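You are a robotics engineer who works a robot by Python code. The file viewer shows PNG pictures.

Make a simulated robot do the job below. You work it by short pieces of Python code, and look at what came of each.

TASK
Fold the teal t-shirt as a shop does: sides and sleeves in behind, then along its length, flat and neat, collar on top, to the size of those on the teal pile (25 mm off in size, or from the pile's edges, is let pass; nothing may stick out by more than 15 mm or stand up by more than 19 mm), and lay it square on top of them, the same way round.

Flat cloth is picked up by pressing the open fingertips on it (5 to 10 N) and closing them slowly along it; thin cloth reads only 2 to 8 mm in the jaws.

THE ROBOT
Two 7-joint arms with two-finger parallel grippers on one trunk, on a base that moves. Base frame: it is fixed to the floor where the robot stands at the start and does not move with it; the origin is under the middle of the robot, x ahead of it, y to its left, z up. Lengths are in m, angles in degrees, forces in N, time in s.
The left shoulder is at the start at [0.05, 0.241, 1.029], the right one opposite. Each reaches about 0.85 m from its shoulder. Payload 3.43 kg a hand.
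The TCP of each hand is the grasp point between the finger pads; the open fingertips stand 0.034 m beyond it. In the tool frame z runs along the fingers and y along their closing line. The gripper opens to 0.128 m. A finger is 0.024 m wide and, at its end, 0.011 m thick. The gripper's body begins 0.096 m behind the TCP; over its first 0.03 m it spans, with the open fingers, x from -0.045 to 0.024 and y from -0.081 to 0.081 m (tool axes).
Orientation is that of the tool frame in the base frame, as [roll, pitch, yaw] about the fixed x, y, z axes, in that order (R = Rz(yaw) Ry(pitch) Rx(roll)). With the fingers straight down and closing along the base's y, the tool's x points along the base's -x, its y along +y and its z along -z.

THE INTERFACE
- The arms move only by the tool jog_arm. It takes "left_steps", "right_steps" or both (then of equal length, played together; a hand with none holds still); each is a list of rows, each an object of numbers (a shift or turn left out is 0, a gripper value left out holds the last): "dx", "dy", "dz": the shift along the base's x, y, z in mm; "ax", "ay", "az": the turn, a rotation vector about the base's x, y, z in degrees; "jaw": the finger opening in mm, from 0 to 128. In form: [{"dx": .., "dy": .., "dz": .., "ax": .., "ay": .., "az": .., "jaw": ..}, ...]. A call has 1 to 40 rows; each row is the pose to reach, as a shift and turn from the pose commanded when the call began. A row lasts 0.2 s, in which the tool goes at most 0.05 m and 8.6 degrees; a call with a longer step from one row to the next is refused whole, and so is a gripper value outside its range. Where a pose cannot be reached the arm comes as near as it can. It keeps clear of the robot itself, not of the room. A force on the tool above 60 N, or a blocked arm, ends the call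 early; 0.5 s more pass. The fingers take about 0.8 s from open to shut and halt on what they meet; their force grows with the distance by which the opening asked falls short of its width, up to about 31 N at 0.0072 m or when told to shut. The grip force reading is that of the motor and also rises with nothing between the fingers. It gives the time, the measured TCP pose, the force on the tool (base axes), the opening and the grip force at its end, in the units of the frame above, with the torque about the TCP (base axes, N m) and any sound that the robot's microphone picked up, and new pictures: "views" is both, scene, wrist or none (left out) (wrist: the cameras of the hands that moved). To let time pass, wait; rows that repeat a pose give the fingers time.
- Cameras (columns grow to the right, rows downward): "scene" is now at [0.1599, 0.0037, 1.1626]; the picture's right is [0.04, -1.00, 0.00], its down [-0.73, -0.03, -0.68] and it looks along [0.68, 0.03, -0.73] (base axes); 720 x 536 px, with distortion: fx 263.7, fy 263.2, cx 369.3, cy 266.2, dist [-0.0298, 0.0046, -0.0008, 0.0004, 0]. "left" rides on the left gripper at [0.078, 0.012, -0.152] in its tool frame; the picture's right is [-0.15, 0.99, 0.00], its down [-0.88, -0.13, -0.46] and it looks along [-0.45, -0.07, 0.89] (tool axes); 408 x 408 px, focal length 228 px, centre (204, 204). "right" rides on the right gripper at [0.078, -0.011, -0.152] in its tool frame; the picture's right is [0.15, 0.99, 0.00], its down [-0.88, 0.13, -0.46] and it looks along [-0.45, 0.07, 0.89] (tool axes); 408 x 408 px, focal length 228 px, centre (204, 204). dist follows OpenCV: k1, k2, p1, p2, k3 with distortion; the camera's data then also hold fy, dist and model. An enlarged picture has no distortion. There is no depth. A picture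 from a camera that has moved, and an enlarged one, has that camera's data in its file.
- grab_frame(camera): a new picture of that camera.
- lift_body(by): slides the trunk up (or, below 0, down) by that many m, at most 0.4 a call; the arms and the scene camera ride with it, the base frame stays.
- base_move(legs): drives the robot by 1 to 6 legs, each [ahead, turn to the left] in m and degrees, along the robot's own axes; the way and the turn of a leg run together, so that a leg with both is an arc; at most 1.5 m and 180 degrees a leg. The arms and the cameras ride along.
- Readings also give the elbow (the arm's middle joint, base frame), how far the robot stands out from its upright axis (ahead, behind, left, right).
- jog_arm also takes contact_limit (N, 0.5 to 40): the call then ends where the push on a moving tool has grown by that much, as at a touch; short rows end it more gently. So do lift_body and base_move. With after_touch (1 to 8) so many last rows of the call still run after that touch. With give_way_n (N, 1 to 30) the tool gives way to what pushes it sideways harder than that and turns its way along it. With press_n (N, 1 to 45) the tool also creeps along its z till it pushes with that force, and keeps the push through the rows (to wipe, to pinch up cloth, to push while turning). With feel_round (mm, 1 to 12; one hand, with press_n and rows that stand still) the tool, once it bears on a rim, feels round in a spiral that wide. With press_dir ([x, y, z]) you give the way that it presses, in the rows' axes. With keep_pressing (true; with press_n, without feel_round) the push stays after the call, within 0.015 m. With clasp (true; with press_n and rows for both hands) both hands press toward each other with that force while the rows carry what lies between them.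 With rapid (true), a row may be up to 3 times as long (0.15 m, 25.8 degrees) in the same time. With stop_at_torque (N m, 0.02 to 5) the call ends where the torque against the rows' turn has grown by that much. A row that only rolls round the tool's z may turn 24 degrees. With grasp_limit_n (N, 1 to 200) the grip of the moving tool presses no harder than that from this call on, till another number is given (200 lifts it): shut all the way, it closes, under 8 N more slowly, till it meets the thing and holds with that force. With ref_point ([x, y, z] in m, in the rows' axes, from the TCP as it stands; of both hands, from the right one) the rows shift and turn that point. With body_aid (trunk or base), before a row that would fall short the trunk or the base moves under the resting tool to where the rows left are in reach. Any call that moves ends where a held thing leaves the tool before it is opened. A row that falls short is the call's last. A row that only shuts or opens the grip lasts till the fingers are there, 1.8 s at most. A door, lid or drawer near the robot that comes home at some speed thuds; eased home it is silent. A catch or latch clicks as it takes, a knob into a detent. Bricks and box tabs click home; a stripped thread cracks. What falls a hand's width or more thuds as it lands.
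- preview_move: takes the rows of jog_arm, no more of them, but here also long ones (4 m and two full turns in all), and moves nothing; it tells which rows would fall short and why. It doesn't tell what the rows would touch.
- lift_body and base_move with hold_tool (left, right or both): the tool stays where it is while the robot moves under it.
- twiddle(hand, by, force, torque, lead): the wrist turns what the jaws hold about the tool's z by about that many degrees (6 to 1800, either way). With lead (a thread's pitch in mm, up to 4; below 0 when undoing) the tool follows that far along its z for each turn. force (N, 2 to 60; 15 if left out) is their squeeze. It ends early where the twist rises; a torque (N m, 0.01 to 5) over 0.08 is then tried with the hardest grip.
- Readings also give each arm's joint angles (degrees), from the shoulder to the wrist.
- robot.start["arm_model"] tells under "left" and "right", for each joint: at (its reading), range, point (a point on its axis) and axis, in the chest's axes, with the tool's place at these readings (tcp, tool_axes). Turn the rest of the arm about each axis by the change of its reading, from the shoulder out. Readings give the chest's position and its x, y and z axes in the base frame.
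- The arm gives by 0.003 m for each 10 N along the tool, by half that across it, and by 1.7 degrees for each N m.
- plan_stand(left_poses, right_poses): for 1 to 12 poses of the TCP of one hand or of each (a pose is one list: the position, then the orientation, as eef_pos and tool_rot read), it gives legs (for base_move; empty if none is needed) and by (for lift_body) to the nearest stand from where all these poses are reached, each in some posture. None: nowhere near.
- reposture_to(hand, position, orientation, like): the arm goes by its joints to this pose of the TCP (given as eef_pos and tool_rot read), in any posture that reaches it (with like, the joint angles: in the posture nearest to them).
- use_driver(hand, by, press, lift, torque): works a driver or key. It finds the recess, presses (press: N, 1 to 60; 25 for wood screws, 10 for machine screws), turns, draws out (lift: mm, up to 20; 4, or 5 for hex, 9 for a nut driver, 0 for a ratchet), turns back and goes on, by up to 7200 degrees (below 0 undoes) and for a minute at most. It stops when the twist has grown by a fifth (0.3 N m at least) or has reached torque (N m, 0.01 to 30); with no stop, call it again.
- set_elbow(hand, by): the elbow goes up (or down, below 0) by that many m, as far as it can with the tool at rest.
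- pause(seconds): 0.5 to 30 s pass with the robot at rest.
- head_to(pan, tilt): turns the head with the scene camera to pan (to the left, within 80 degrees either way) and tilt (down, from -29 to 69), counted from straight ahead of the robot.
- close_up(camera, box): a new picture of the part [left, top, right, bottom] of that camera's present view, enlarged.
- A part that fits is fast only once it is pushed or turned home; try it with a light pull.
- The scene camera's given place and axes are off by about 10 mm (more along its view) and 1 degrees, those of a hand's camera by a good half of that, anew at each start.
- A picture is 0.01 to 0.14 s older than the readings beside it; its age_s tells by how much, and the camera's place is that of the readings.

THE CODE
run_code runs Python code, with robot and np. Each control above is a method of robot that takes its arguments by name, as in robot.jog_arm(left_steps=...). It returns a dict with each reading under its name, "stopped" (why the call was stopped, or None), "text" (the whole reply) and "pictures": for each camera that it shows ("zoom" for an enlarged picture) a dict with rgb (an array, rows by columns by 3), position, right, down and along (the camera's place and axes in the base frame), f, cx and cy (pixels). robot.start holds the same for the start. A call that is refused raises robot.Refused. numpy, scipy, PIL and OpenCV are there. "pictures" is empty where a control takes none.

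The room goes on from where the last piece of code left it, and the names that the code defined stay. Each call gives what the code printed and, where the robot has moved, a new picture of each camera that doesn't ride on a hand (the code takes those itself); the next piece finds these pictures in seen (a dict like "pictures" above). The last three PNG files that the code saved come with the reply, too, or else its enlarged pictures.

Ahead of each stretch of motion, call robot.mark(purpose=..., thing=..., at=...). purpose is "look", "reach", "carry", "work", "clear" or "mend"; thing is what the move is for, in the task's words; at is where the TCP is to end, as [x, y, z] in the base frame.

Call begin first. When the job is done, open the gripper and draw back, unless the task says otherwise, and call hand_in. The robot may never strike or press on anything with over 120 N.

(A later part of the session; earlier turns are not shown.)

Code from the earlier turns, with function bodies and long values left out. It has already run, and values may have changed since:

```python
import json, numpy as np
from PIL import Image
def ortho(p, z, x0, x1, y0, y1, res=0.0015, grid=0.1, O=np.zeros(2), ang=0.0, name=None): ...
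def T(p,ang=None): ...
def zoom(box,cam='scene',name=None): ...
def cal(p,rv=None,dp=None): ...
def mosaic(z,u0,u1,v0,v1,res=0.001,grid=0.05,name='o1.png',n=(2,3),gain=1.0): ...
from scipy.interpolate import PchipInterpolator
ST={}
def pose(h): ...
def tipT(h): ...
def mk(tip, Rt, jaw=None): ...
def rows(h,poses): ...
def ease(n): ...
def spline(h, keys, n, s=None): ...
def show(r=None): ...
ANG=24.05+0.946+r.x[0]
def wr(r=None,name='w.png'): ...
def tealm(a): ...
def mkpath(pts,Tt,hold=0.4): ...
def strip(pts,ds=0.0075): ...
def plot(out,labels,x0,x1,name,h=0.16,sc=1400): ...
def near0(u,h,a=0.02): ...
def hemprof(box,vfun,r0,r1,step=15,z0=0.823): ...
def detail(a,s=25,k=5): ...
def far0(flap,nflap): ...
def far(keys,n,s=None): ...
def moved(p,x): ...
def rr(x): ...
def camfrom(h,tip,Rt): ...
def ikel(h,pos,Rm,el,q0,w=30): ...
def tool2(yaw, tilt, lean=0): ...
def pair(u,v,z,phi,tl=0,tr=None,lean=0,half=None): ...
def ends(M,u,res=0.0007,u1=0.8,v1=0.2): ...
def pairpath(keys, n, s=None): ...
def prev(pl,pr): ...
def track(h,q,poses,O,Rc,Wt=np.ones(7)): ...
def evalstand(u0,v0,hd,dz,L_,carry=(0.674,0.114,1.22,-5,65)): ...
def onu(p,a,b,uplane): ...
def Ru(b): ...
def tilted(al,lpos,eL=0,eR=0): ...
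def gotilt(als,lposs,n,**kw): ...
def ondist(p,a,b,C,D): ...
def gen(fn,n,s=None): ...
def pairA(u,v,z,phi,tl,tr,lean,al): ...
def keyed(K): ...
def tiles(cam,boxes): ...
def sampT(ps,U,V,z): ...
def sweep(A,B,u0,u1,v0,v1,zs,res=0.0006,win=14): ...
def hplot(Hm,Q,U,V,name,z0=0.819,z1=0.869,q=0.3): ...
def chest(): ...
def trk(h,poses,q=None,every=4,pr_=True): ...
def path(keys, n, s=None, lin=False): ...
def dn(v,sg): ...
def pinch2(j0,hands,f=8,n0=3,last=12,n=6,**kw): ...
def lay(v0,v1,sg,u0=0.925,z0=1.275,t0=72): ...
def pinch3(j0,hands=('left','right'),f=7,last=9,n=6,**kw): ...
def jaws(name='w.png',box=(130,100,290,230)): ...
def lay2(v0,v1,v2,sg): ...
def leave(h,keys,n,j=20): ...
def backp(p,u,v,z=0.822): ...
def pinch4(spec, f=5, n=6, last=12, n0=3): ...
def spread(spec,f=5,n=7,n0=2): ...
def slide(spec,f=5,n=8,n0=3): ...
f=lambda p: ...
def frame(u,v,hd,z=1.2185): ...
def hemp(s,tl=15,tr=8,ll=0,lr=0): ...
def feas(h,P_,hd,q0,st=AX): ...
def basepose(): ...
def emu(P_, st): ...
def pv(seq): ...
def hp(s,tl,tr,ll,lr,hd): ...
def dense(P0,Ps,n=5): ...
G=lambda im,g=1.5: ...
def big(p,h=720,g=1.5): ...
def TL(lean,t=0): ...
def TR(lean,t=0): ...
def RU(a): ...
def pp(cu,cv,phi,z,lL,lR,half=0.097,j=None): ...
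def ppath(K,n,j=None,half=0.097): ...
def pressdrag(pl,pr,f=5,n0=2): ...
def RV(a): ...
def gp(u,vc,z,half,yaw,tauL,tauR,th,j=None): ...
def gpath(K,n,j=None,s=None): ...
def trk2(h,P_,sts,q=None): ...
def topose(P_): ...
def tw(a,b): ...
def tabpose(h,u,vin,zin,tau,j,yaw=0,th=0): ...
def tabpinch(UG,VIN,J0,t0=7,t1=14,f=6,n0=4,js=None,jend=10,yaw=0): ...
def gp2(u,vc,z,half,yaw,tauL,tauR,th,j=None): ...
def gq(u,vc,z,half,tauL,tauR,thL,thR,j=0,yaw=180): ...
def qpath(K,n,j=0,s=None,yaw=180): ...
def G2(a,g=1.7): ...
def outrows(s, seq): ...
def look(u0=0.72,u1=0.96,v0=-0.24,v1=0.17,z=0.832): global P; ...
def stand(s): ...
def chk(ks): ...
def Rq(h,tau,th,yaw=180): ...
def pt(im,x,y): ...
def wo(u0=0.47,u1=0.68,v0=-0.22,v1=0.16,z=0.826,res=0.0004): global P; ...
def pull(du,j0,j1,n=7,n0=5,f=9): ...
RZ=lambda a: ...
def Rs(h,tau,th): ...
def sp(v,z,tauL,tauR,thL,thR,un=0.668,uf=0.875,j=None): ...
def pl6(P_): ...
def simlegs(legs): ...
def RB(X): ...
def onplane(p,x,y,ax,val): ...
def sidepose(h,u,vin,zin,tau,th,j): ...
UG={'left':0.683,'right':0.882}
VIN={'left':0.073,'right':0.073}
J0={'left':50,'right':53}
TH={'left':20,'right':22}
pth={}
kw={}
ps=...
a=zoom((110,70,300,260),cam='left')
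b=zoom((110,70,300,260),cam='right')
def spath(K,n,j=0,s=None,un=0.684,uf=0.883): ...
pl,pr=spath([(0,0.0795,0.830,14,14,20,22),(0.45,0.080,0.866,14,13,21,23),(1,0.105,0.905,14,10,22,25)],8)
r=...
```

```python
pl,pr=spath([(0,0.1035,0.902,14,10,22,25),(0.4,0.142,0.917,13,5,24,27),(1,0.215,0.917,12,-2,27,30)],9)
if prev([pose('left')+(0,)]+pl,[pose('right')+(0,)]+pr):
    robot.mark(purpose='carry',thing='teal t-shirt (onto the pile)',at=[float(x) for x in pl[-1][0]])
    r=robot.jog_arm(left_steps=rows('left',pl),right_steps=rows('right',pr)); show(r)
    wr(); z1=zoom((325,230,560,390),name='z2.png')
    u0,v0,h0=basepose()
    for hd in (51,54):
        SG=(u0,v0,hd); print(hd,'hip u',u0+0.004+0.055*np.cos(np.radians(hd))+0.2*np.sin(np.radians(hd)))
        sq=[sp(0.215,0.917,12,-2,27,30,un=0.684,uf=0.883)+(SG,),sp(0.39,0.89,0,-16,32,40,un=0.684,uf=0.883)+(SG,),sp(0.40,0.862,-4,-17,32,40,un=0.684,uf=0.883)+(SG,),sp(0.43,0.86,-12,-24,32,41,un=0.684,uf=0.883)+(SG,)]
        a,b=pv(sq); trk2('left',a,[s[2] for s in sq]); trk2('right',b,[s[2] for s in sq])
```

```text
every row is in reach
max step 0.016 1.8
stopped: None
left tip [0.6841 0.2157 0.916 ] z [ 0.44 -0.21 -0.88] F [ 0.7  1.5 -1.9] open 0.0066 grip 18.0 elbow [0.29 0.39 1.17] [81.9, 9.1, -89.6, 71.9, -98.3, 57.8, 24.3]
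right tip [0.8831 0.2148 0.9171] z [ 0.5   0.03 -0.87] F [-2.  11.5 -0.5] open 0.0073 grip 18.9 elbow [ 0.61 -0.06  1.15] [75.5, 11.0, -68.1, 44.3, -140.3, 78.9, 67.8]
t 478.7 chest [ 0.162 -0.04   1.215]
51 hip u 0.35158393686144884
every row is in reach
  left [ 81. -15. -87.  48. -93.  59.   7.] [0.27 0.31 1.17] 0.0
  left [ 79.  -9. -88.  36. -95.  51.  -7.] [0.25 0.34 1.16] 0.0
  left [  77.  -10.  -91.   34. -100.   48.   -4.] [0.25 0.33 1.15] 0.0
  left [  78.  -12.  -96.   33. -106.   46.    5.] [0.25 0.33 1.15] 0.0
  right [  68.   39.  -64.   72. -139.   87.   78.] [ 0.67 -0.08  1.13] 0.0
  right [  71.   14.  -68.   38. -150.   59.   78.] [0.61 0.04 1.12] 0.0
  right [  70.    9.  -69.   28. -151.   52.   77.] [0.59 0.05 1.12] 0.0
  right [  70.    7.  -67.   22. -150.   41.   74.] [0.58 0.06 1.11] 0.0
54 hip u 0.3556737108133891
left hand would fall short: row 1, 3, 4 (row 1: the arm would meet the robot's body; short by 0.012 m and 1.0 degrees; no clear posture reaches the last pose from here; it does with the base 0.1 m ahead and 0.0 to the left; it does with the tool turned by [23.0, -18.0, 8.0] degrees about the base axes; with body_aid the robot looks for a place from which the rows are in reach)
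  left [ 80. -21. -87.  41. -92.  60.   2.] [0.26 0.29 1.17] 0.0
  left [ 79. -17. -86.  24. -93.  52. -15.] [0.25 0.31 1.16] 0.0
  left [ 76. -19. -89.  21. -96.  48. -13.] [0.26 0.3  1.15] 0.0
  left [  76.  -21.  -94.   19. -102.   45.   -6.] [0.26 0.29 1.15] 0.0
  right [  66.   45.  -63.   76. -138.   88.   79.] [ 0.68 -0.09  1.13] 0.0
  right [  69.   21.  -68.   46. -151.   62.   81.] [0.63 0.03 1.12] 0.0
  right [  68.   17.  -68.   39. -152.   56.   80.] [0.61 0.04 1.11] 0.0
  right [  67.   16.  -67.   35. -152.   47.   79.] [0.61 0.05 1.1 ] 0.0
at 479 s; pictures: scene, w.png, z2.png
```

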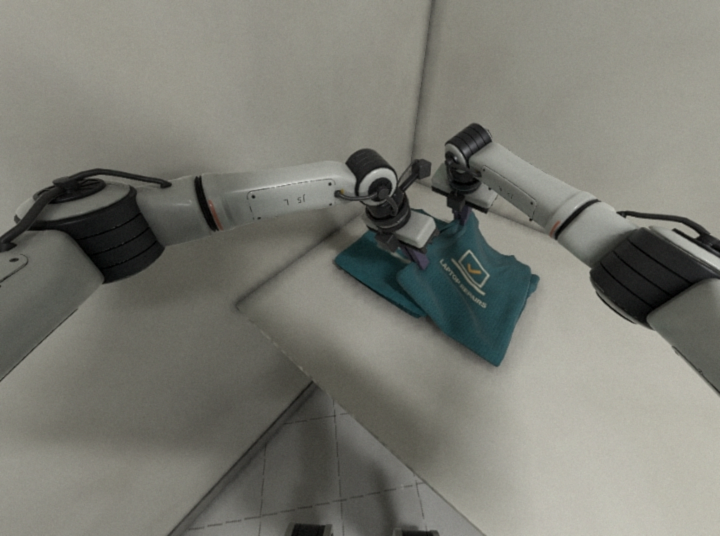

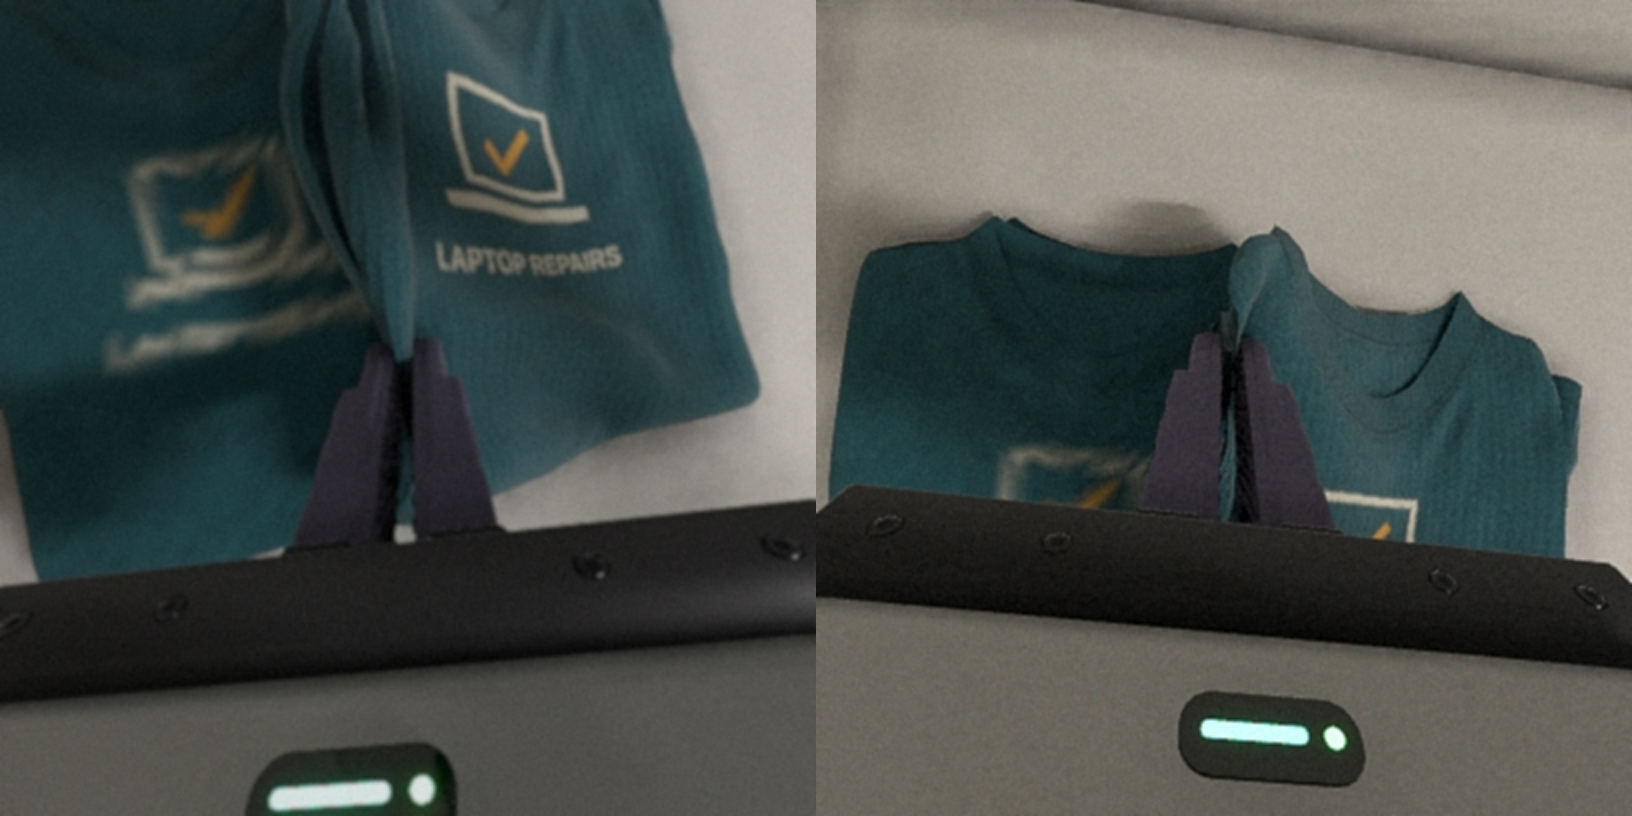

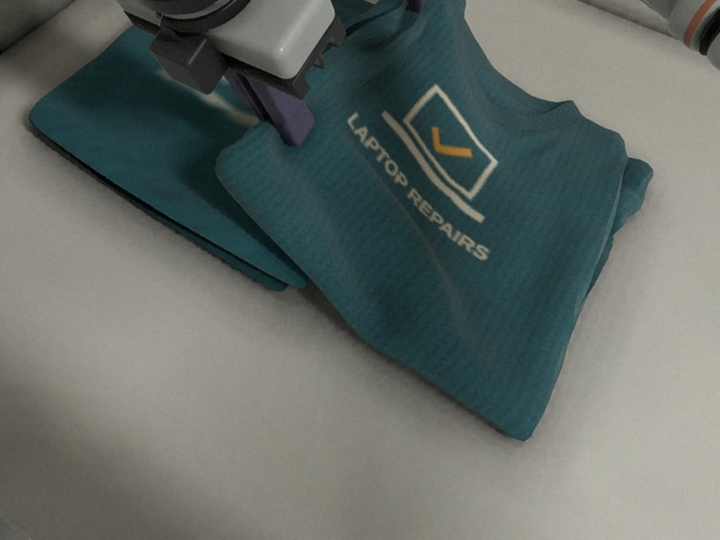

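```python
Pa={h:robot.grab_frame(camera=h)['pictures'][h] for h in('left','right')}
robot.mark(purpose='carry',thing='teal t-shirt (onto the pile)',at=[float(x) for x in ST['left_eef_pos']])
r=robot.base_move(legs=[[0,float(50.7-basepose()[2])]],hold_tool='both'); show(r); print(basepose())
P={h:robot.grab_frame(camera=h)['pictures'][h] for h in('left','right')}
ims=[ortho(P['left'],0.846,0.58,0.85,-0.1,0.5,res=0.0006,grid=0.05,ang=ANG),ortho(P['right'],0.846,0.78,1.02,-0.1,0.5,res=0.0006,grid=0.05,ang=ANG)]
Image.fromarray(G2(np.vstack(ims[::-1]))).save('o1.png')
```

```text
stopped: None
left tip [0.6826 0.2189 0.9162] z [ 0.44 -0.2  -0.87] F [0.2 4.4 0.4] open 0.0066 grip 18.1 elbow [0.27 0.32 1.17] [80.6, -14.7, -87.3, 47.9, -93.0, 59.3, 7.1]
right tip [0.8812 0.2192 0.9168] z [ 0.5   0.04 -0.86] F [-5.6 10.8  1. ] open 0.0073 grip 18.7 elbow [ 0.67 -0.08  1.13] [68.5, 38.7, -64.8, 71.4, -138.5, 86.7, 77.5]
t 482.3 chest [ 0.161 -0.04   1.215]
(np.float64(0.15947007963307913), np.float64(-0.039908566772303464), np.float64(50.80906061725952))
at 482 s; pictures: scene, o1.png
```

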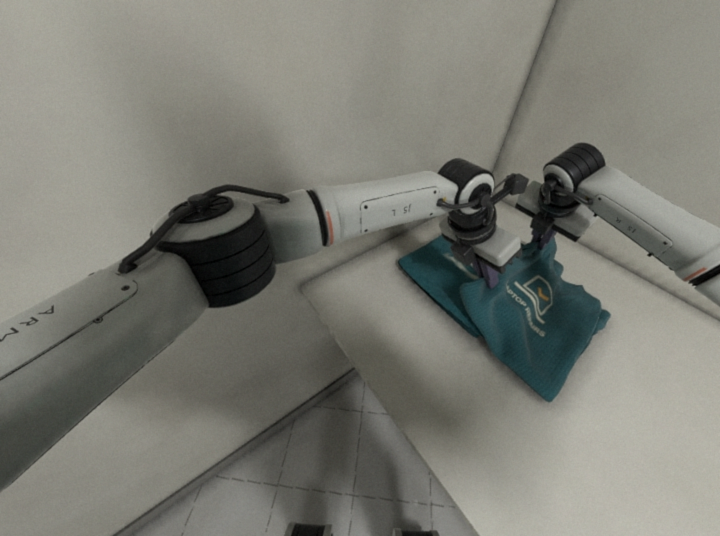

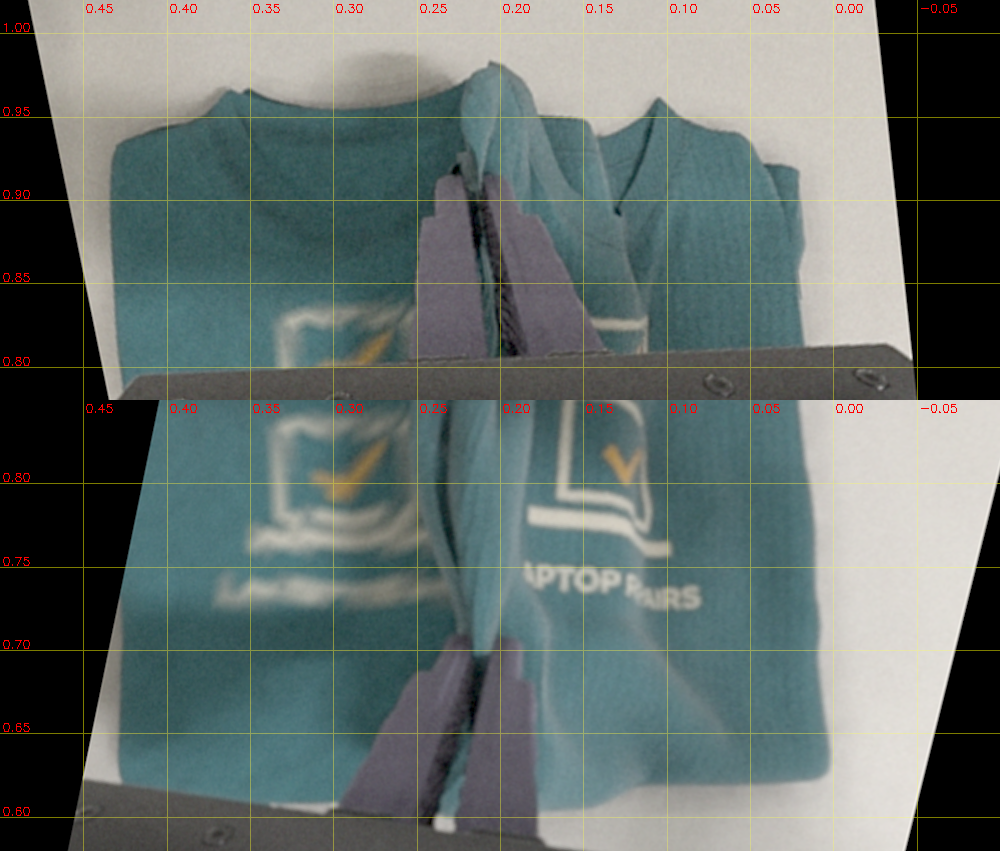

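```python
pl,pr=spath([(0,0.219,0.9165,12,-2,27,30),(0.55,0.30,0.912,8,-9,30,35),(1,0.358,0.897,3,-14,31,38)],12)
if prev([pose('left')+(0,)]+pl,[pose('right')+(0,)]+pr):
    robot.mark(purpose='carry',thing='teal t-shirt (onto the pile)',at=[float(x) for x in pl[-1][0]])
    r=robot.jog_arm(left_steps=rows('left',pl),right_steps=rows('right',pr)); show(r)
    def view():
        global P
        P=wr()
        ims=[ortho(P['left'],0.86,0.58,0.85,0.08,0.52,res=0.0005,grid=0.05,ang=ANG),ortho(P['right'],0.86,0.78,1.02,0.08,0.52,res=0.0005,grid=0.05,ang=ANG)]
        Image.fromarray(G2(np.vstack(ims[::-1]))).save('o1.png')
        z1=zoom((385,205,585,370)); Image.fromarray(G2(z1['rgb'],1.6)).resize((1080,810),Image.LANCZOS).save('z.png')
    view()
```

```text
every row is in reach
max step 0.014 1.5
stopped: None
left tip [0.684  0.3582 0.8973] z [ 0.52 -0.06 -0.85] F [ 1.1  1.1 -1.5] open 0.0066 grip 18.3 elbow [0.25 0.34 1.16] [79.3, -9.2, -87.2, 38.5, -94.2, 53.7, -6.0]
right tip [0.882  0.3579 0.8968] z [ 0.6   0.24 -0.76] F [-3.  10.4  0.2] open 0.0073 grip 19.4 elbow [0.63 0.01 1.12] [69.8, 20.8, -67.7, 48.9, -148.3, 65.9, 78.7]
t 485.4 chest [ 0.162 -0.04   1.215]
at 488 s; pictures: scene, w.png, o1.png, z.png
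```

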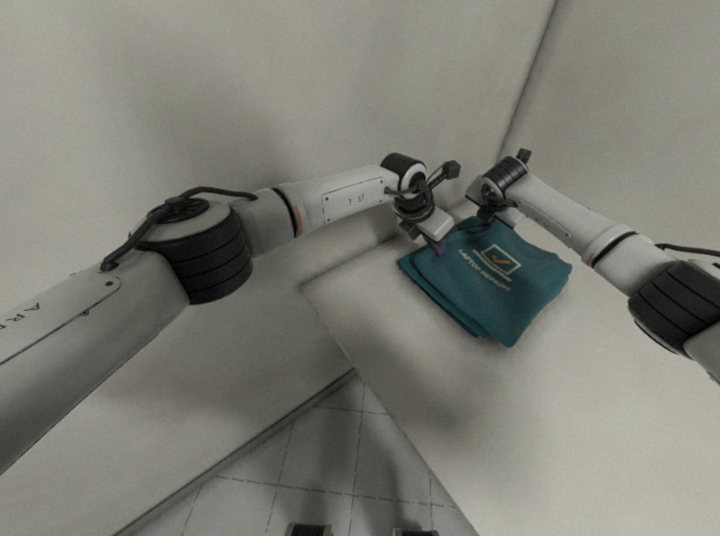

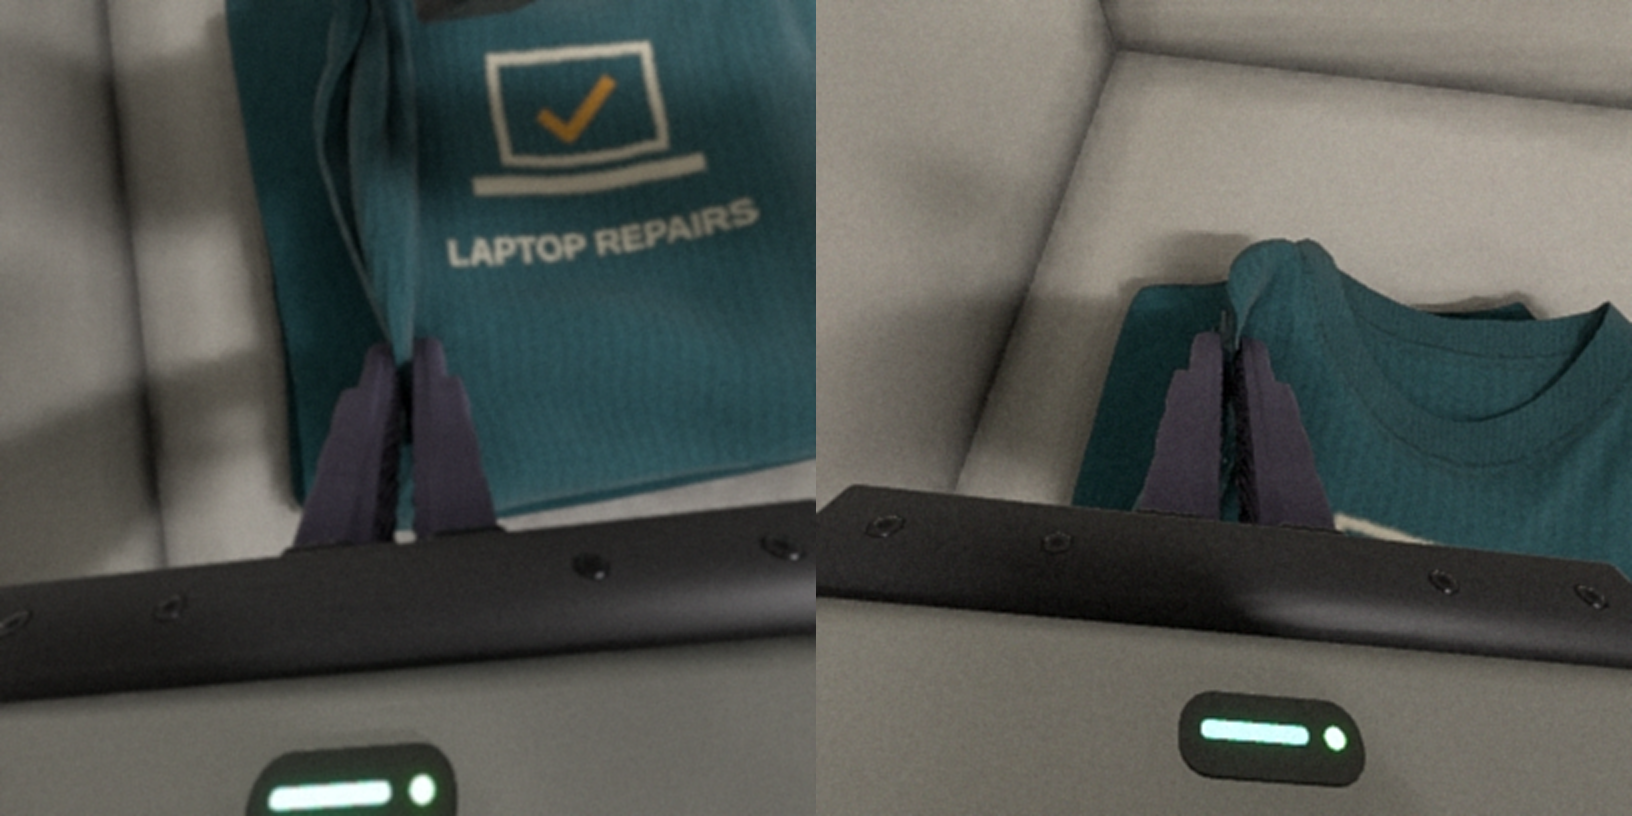

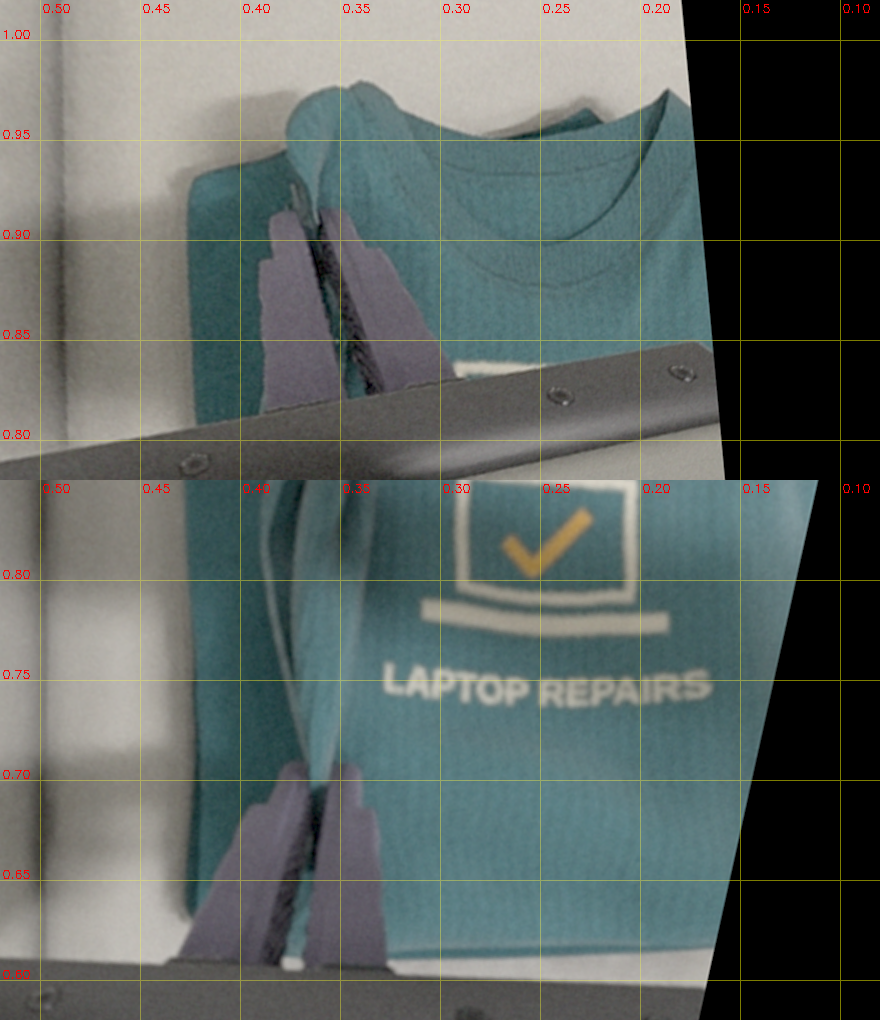

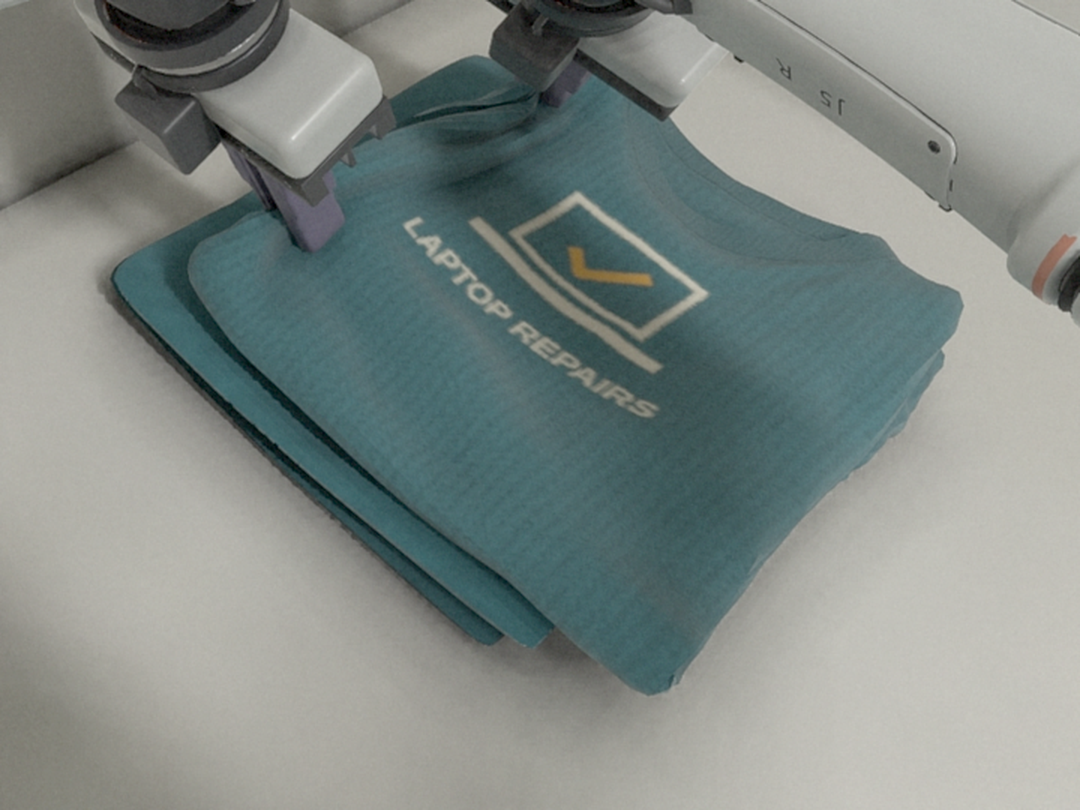

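```python
K=[(0,0.358,0.897,3,-14,31,38),(0.55,0.385,0.885,1,-16,32,39.5),(1,0.400,0.870,0,-16,32,40)]
pc=PchipInterpolator(np.array(K)[:,0],np.array(K)[:,1:])
o=[sp(*pc(t),un=0.684-0.005*t,uf=0.882-0.005*t,j=0) for t in ease(7)]
pl,pr=[a for a,b in o],[b for a,b in o]
if prev([pose('left')+(0,)]+pl,[pose('right')+(0,)]+pr):
    robot.mark(purpose='carry',thing='teal t-shirt (onto the pile)',at=[float(x) for x in pl[-1][0]])
    r=robot.jog_arm(left_steps=rows('left',pl),right_steps=rows('right',pr)); show(r)
    P=wr(); z1=zoom((385,205,585,370)); Image.fromarray(G2(z1['rgb'],1.6)).resize((1080,810),Image.LANCZOS).save('z.png')
    _=mosaic(0.86,0.56,1.02,0.08,0.52,res=0.0005,gain=1.7,name='o2.png')
```

```text
every row is in reach
max step 0.009 0.8
stopped: None
left tip [0.6799 0.3957 0.8744] z [ 0.53 -0.   -0.85] F [ 0.7 -1.   5.3] open 0.007 grip 18.7 elbow [0.25 0.34 1.15] [76.9, -9.3, -87.6, 32.8, -94.9, 49.9, -10.7]
right tip [0.878  0.3977 0.877 ] z [ 0.63  0.27 -0.73] F [-2.2  7.1  8.8] open 0.0077 grip 20.1 elbow [0.59 0.05 1.13] [73.0, 9.9, -77.4, 29.8, -144.3, 54.4, 80.0]
t 491.8 chest [ 0.16  -0.042  1.216]
at 492 s; pictures: scene, w.png, z.png, o2.png
```

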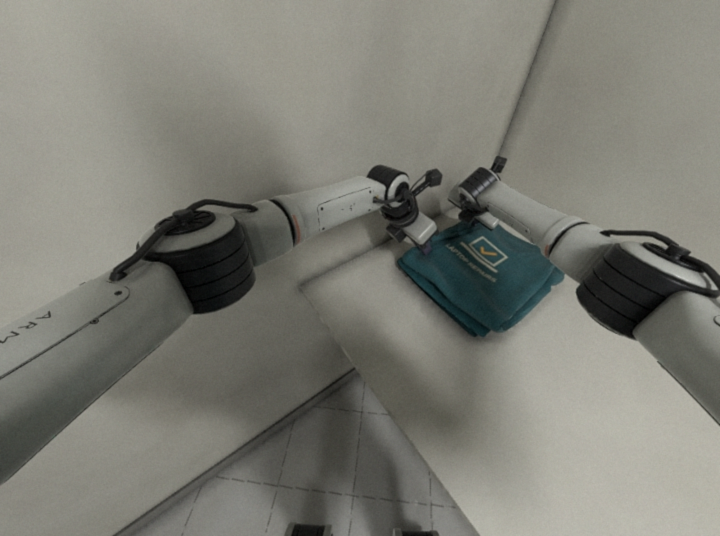

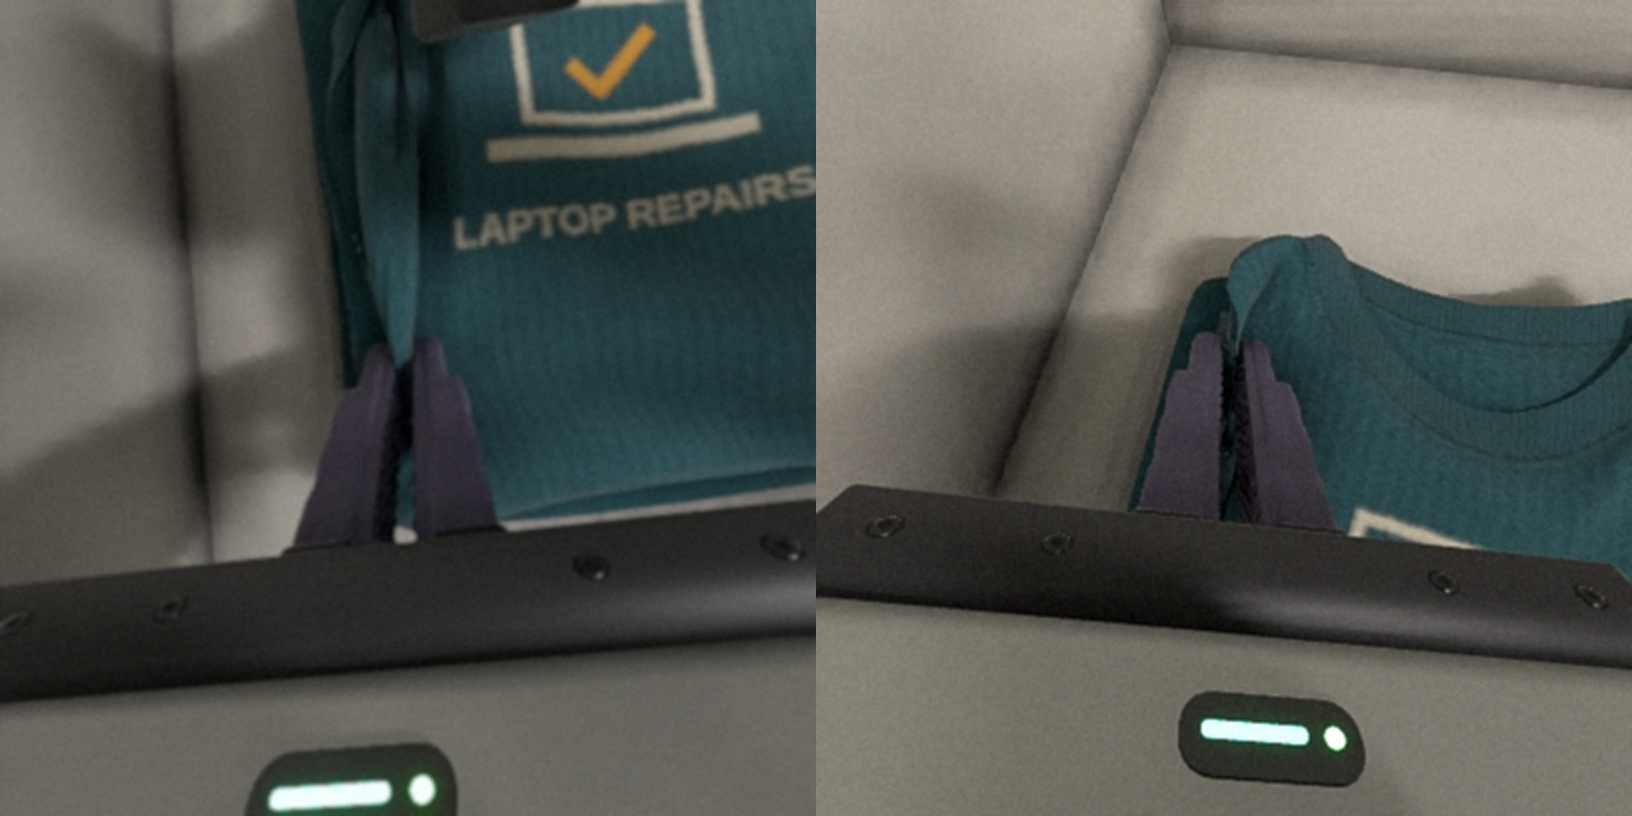

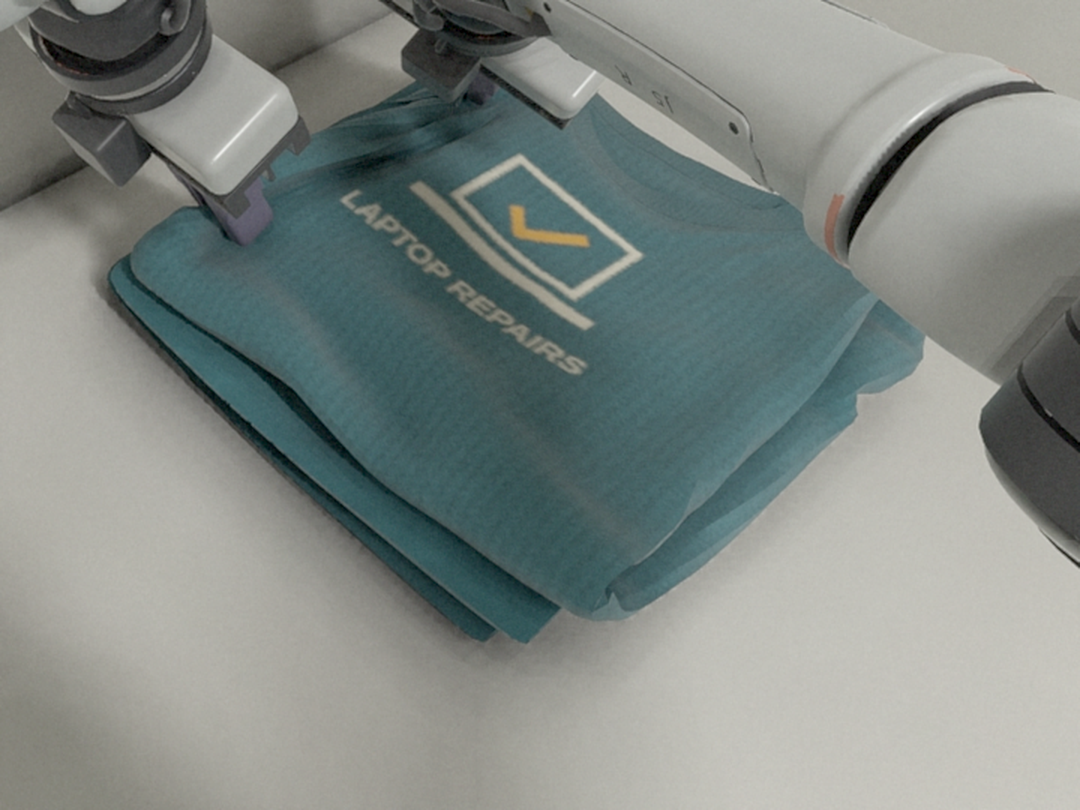

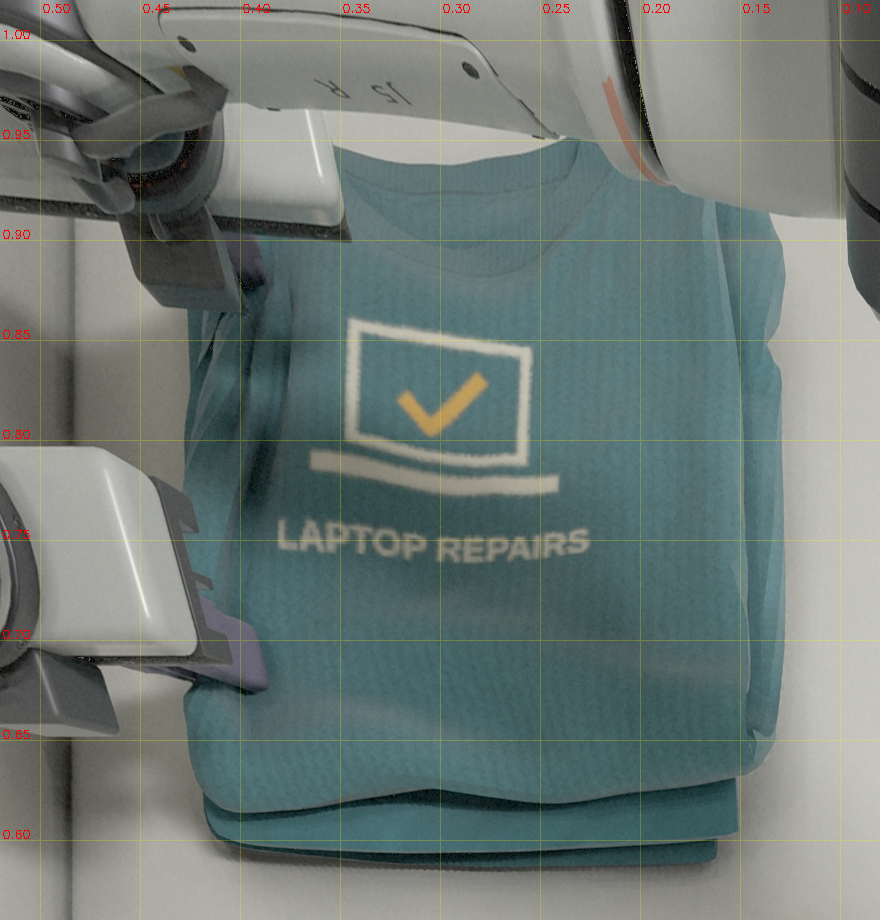

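```python
pl,pr=spath([(0,0.397,0.876,0,-16,32,40),(1,0.399,0.922,0,-15,32,40)],7,un=0.679,uf=0.877)
if prev([pose('left')+(0,)]+pl,[pose('right')+(0,)]+pr):
    robot.mark(purpose='carry',thing='teal t-shirt (onto the pile)',at=[float(x) for x in pl[-1][0]])
    r=robot.jog_arm(left_steps=rows('left',pl),right_steps=rows('right',pr)); show(r)
    z1=zoom((385,205,585,370)); Image.fromarray(G2(z1['rgb'],1.6)).resize((1080,810),Image.LANCZOS).save('z.png')
    _=mosaic(0.86,0.56,1.02,0.08,0.52,res=0.0005,gain=1.7,name='o2.png'); print(T(cal(z1)['position']))
```

```text
every row is in reach
max step 0.008 0.5
stopped: None
left tip [0.6779 0.4034 0.9175] z [ 0.52  0.01 -0.85] F [ 0.5  3.6 -0.2] open 0.0066 grip 17.9 elbow [0.24 0.35 1.17] [81.7, -7.1, -87.1, 37.2, -94.5, 54.5, -7.8]
right tip [0.8769 0.4011 0.9155] z [ 0.62  0.27 -0.74] F [-4.9 10.6  0.8] open 0.0073 grip 18.6 elbow [0.61 0.05 1.15] [76.2, 12.2, -76.5, 35.4, -142.6, 60.2, 79.1]
t 493.6 chest [ 0.161 -0.04   1.216]
[0.26824281 0.09709197 1.33978829]
at 494 s; pictures: scene, z.png, o2.png
```

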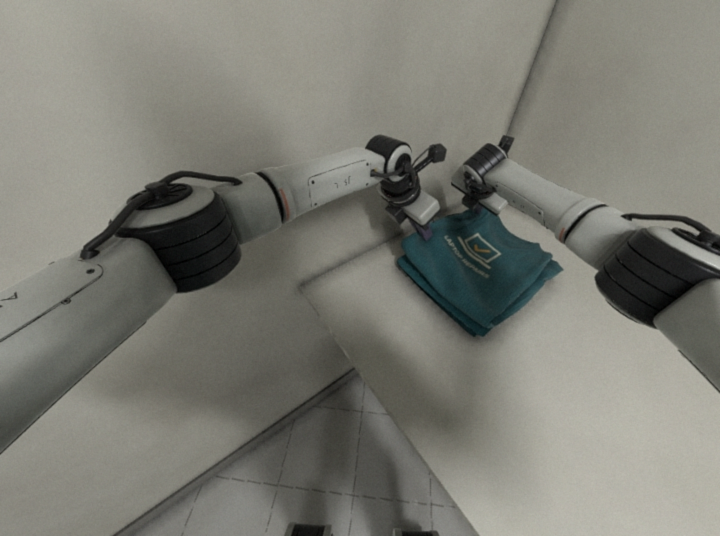

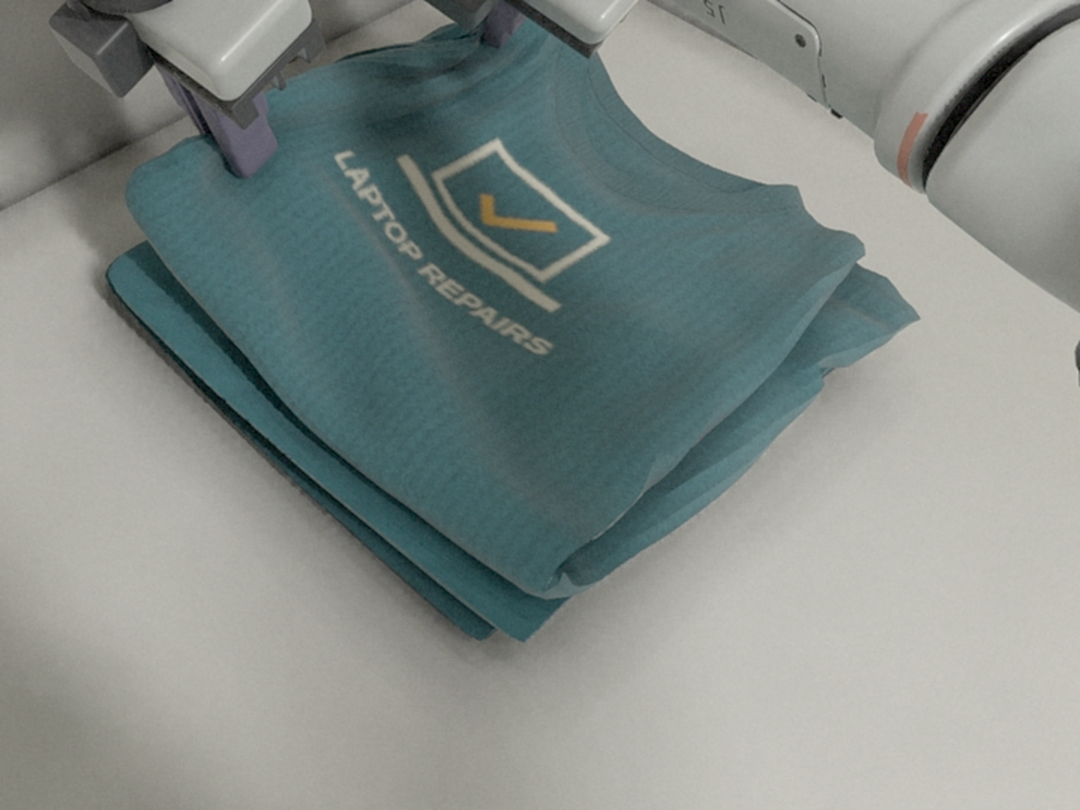

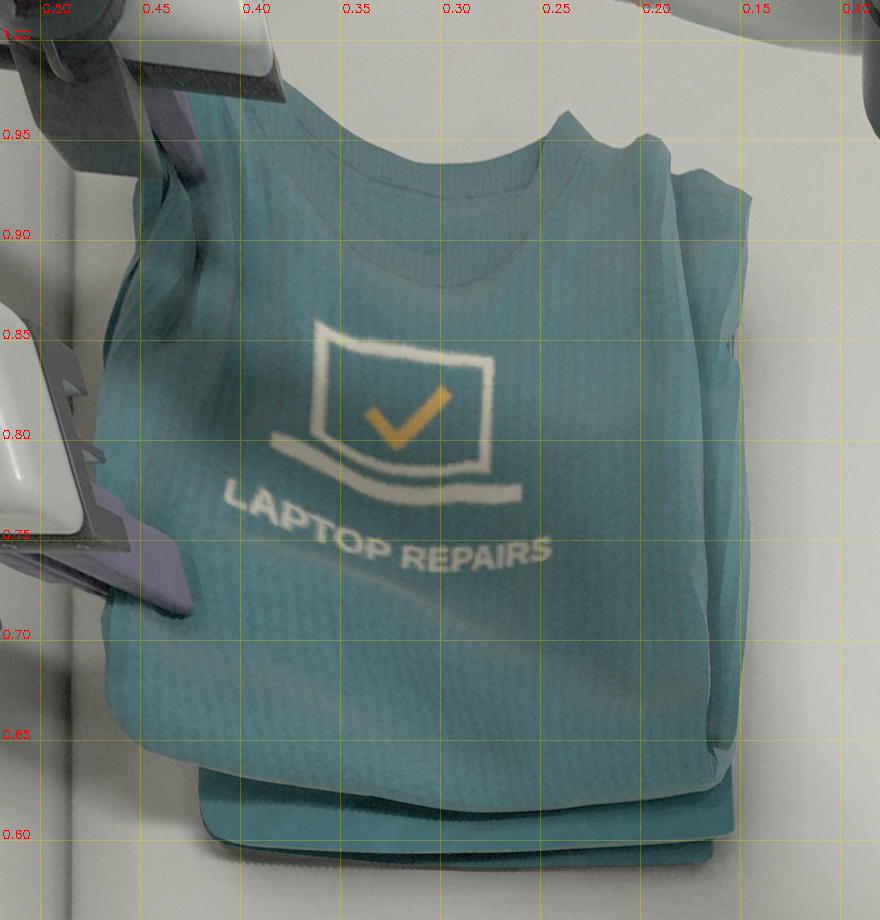

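```python
pl,pr=spath([(0,0.402,0.917,0,-15,32,40),(0.5,0.397,0.897,0,-15,32,40),(1,0.401,0.878,-2,-16,32,40)],7,un=0.677,uf=0.876)
pr=[(a+np.array([0,0,0.003*k]),b,c) for (a,b,c),k in zip(pr,ease(7))]
if prev([pose('left')+(0,)]+pl,[pose('right')+(0,)]+pr):
    robot.mark(purpose='carry',thing='teal t-shirt (onto the pile)',at=[float(x) for x in pl[-1][0]])
    r=robot.jog_arm(left_steps=rows('left',pl),right_steps=rows('right',pr)); show(r)
    P=wr(); z1=zoom((385,205,585,370)); Image.fromarray(G2(z1['rgb'],1.6)).resize((1080,810),Image.LANCZOS).save('z.png')
    _=mosaic(0.86,0.56,1.02,0.08,0.52,res=0.0005,gain=1.7,name='o2.png')
```

```text
every row is in reach
max step 0.007 0.8
stopped: None
left tip [0.677  0.4009 0.8792] z [ 0.53  0.04 -0.85] F [-0.1  2.   2.2] open 0.0066 grip 17.5 elbow [0.24 0.34 1.15] [78.1, -7.4, -89.7, 37.6, -97.7, 49.7, -4.9]
right tip [0.8751 0.4017 0.8826] z [ 0.61  0.27 -0.74] F [-2.8 10.7  3.2] open 0.0073 grip 18.9 elbow [0.59 0.05 1.13] [73.7, 10.1, -77.1, 30.7, -143.3, 55.5, 79.3]
t 495.7 chest [ 0.161 -0.04   1.216]
at 496 s; pictures: scene, w.png, z.png, o2.png
```

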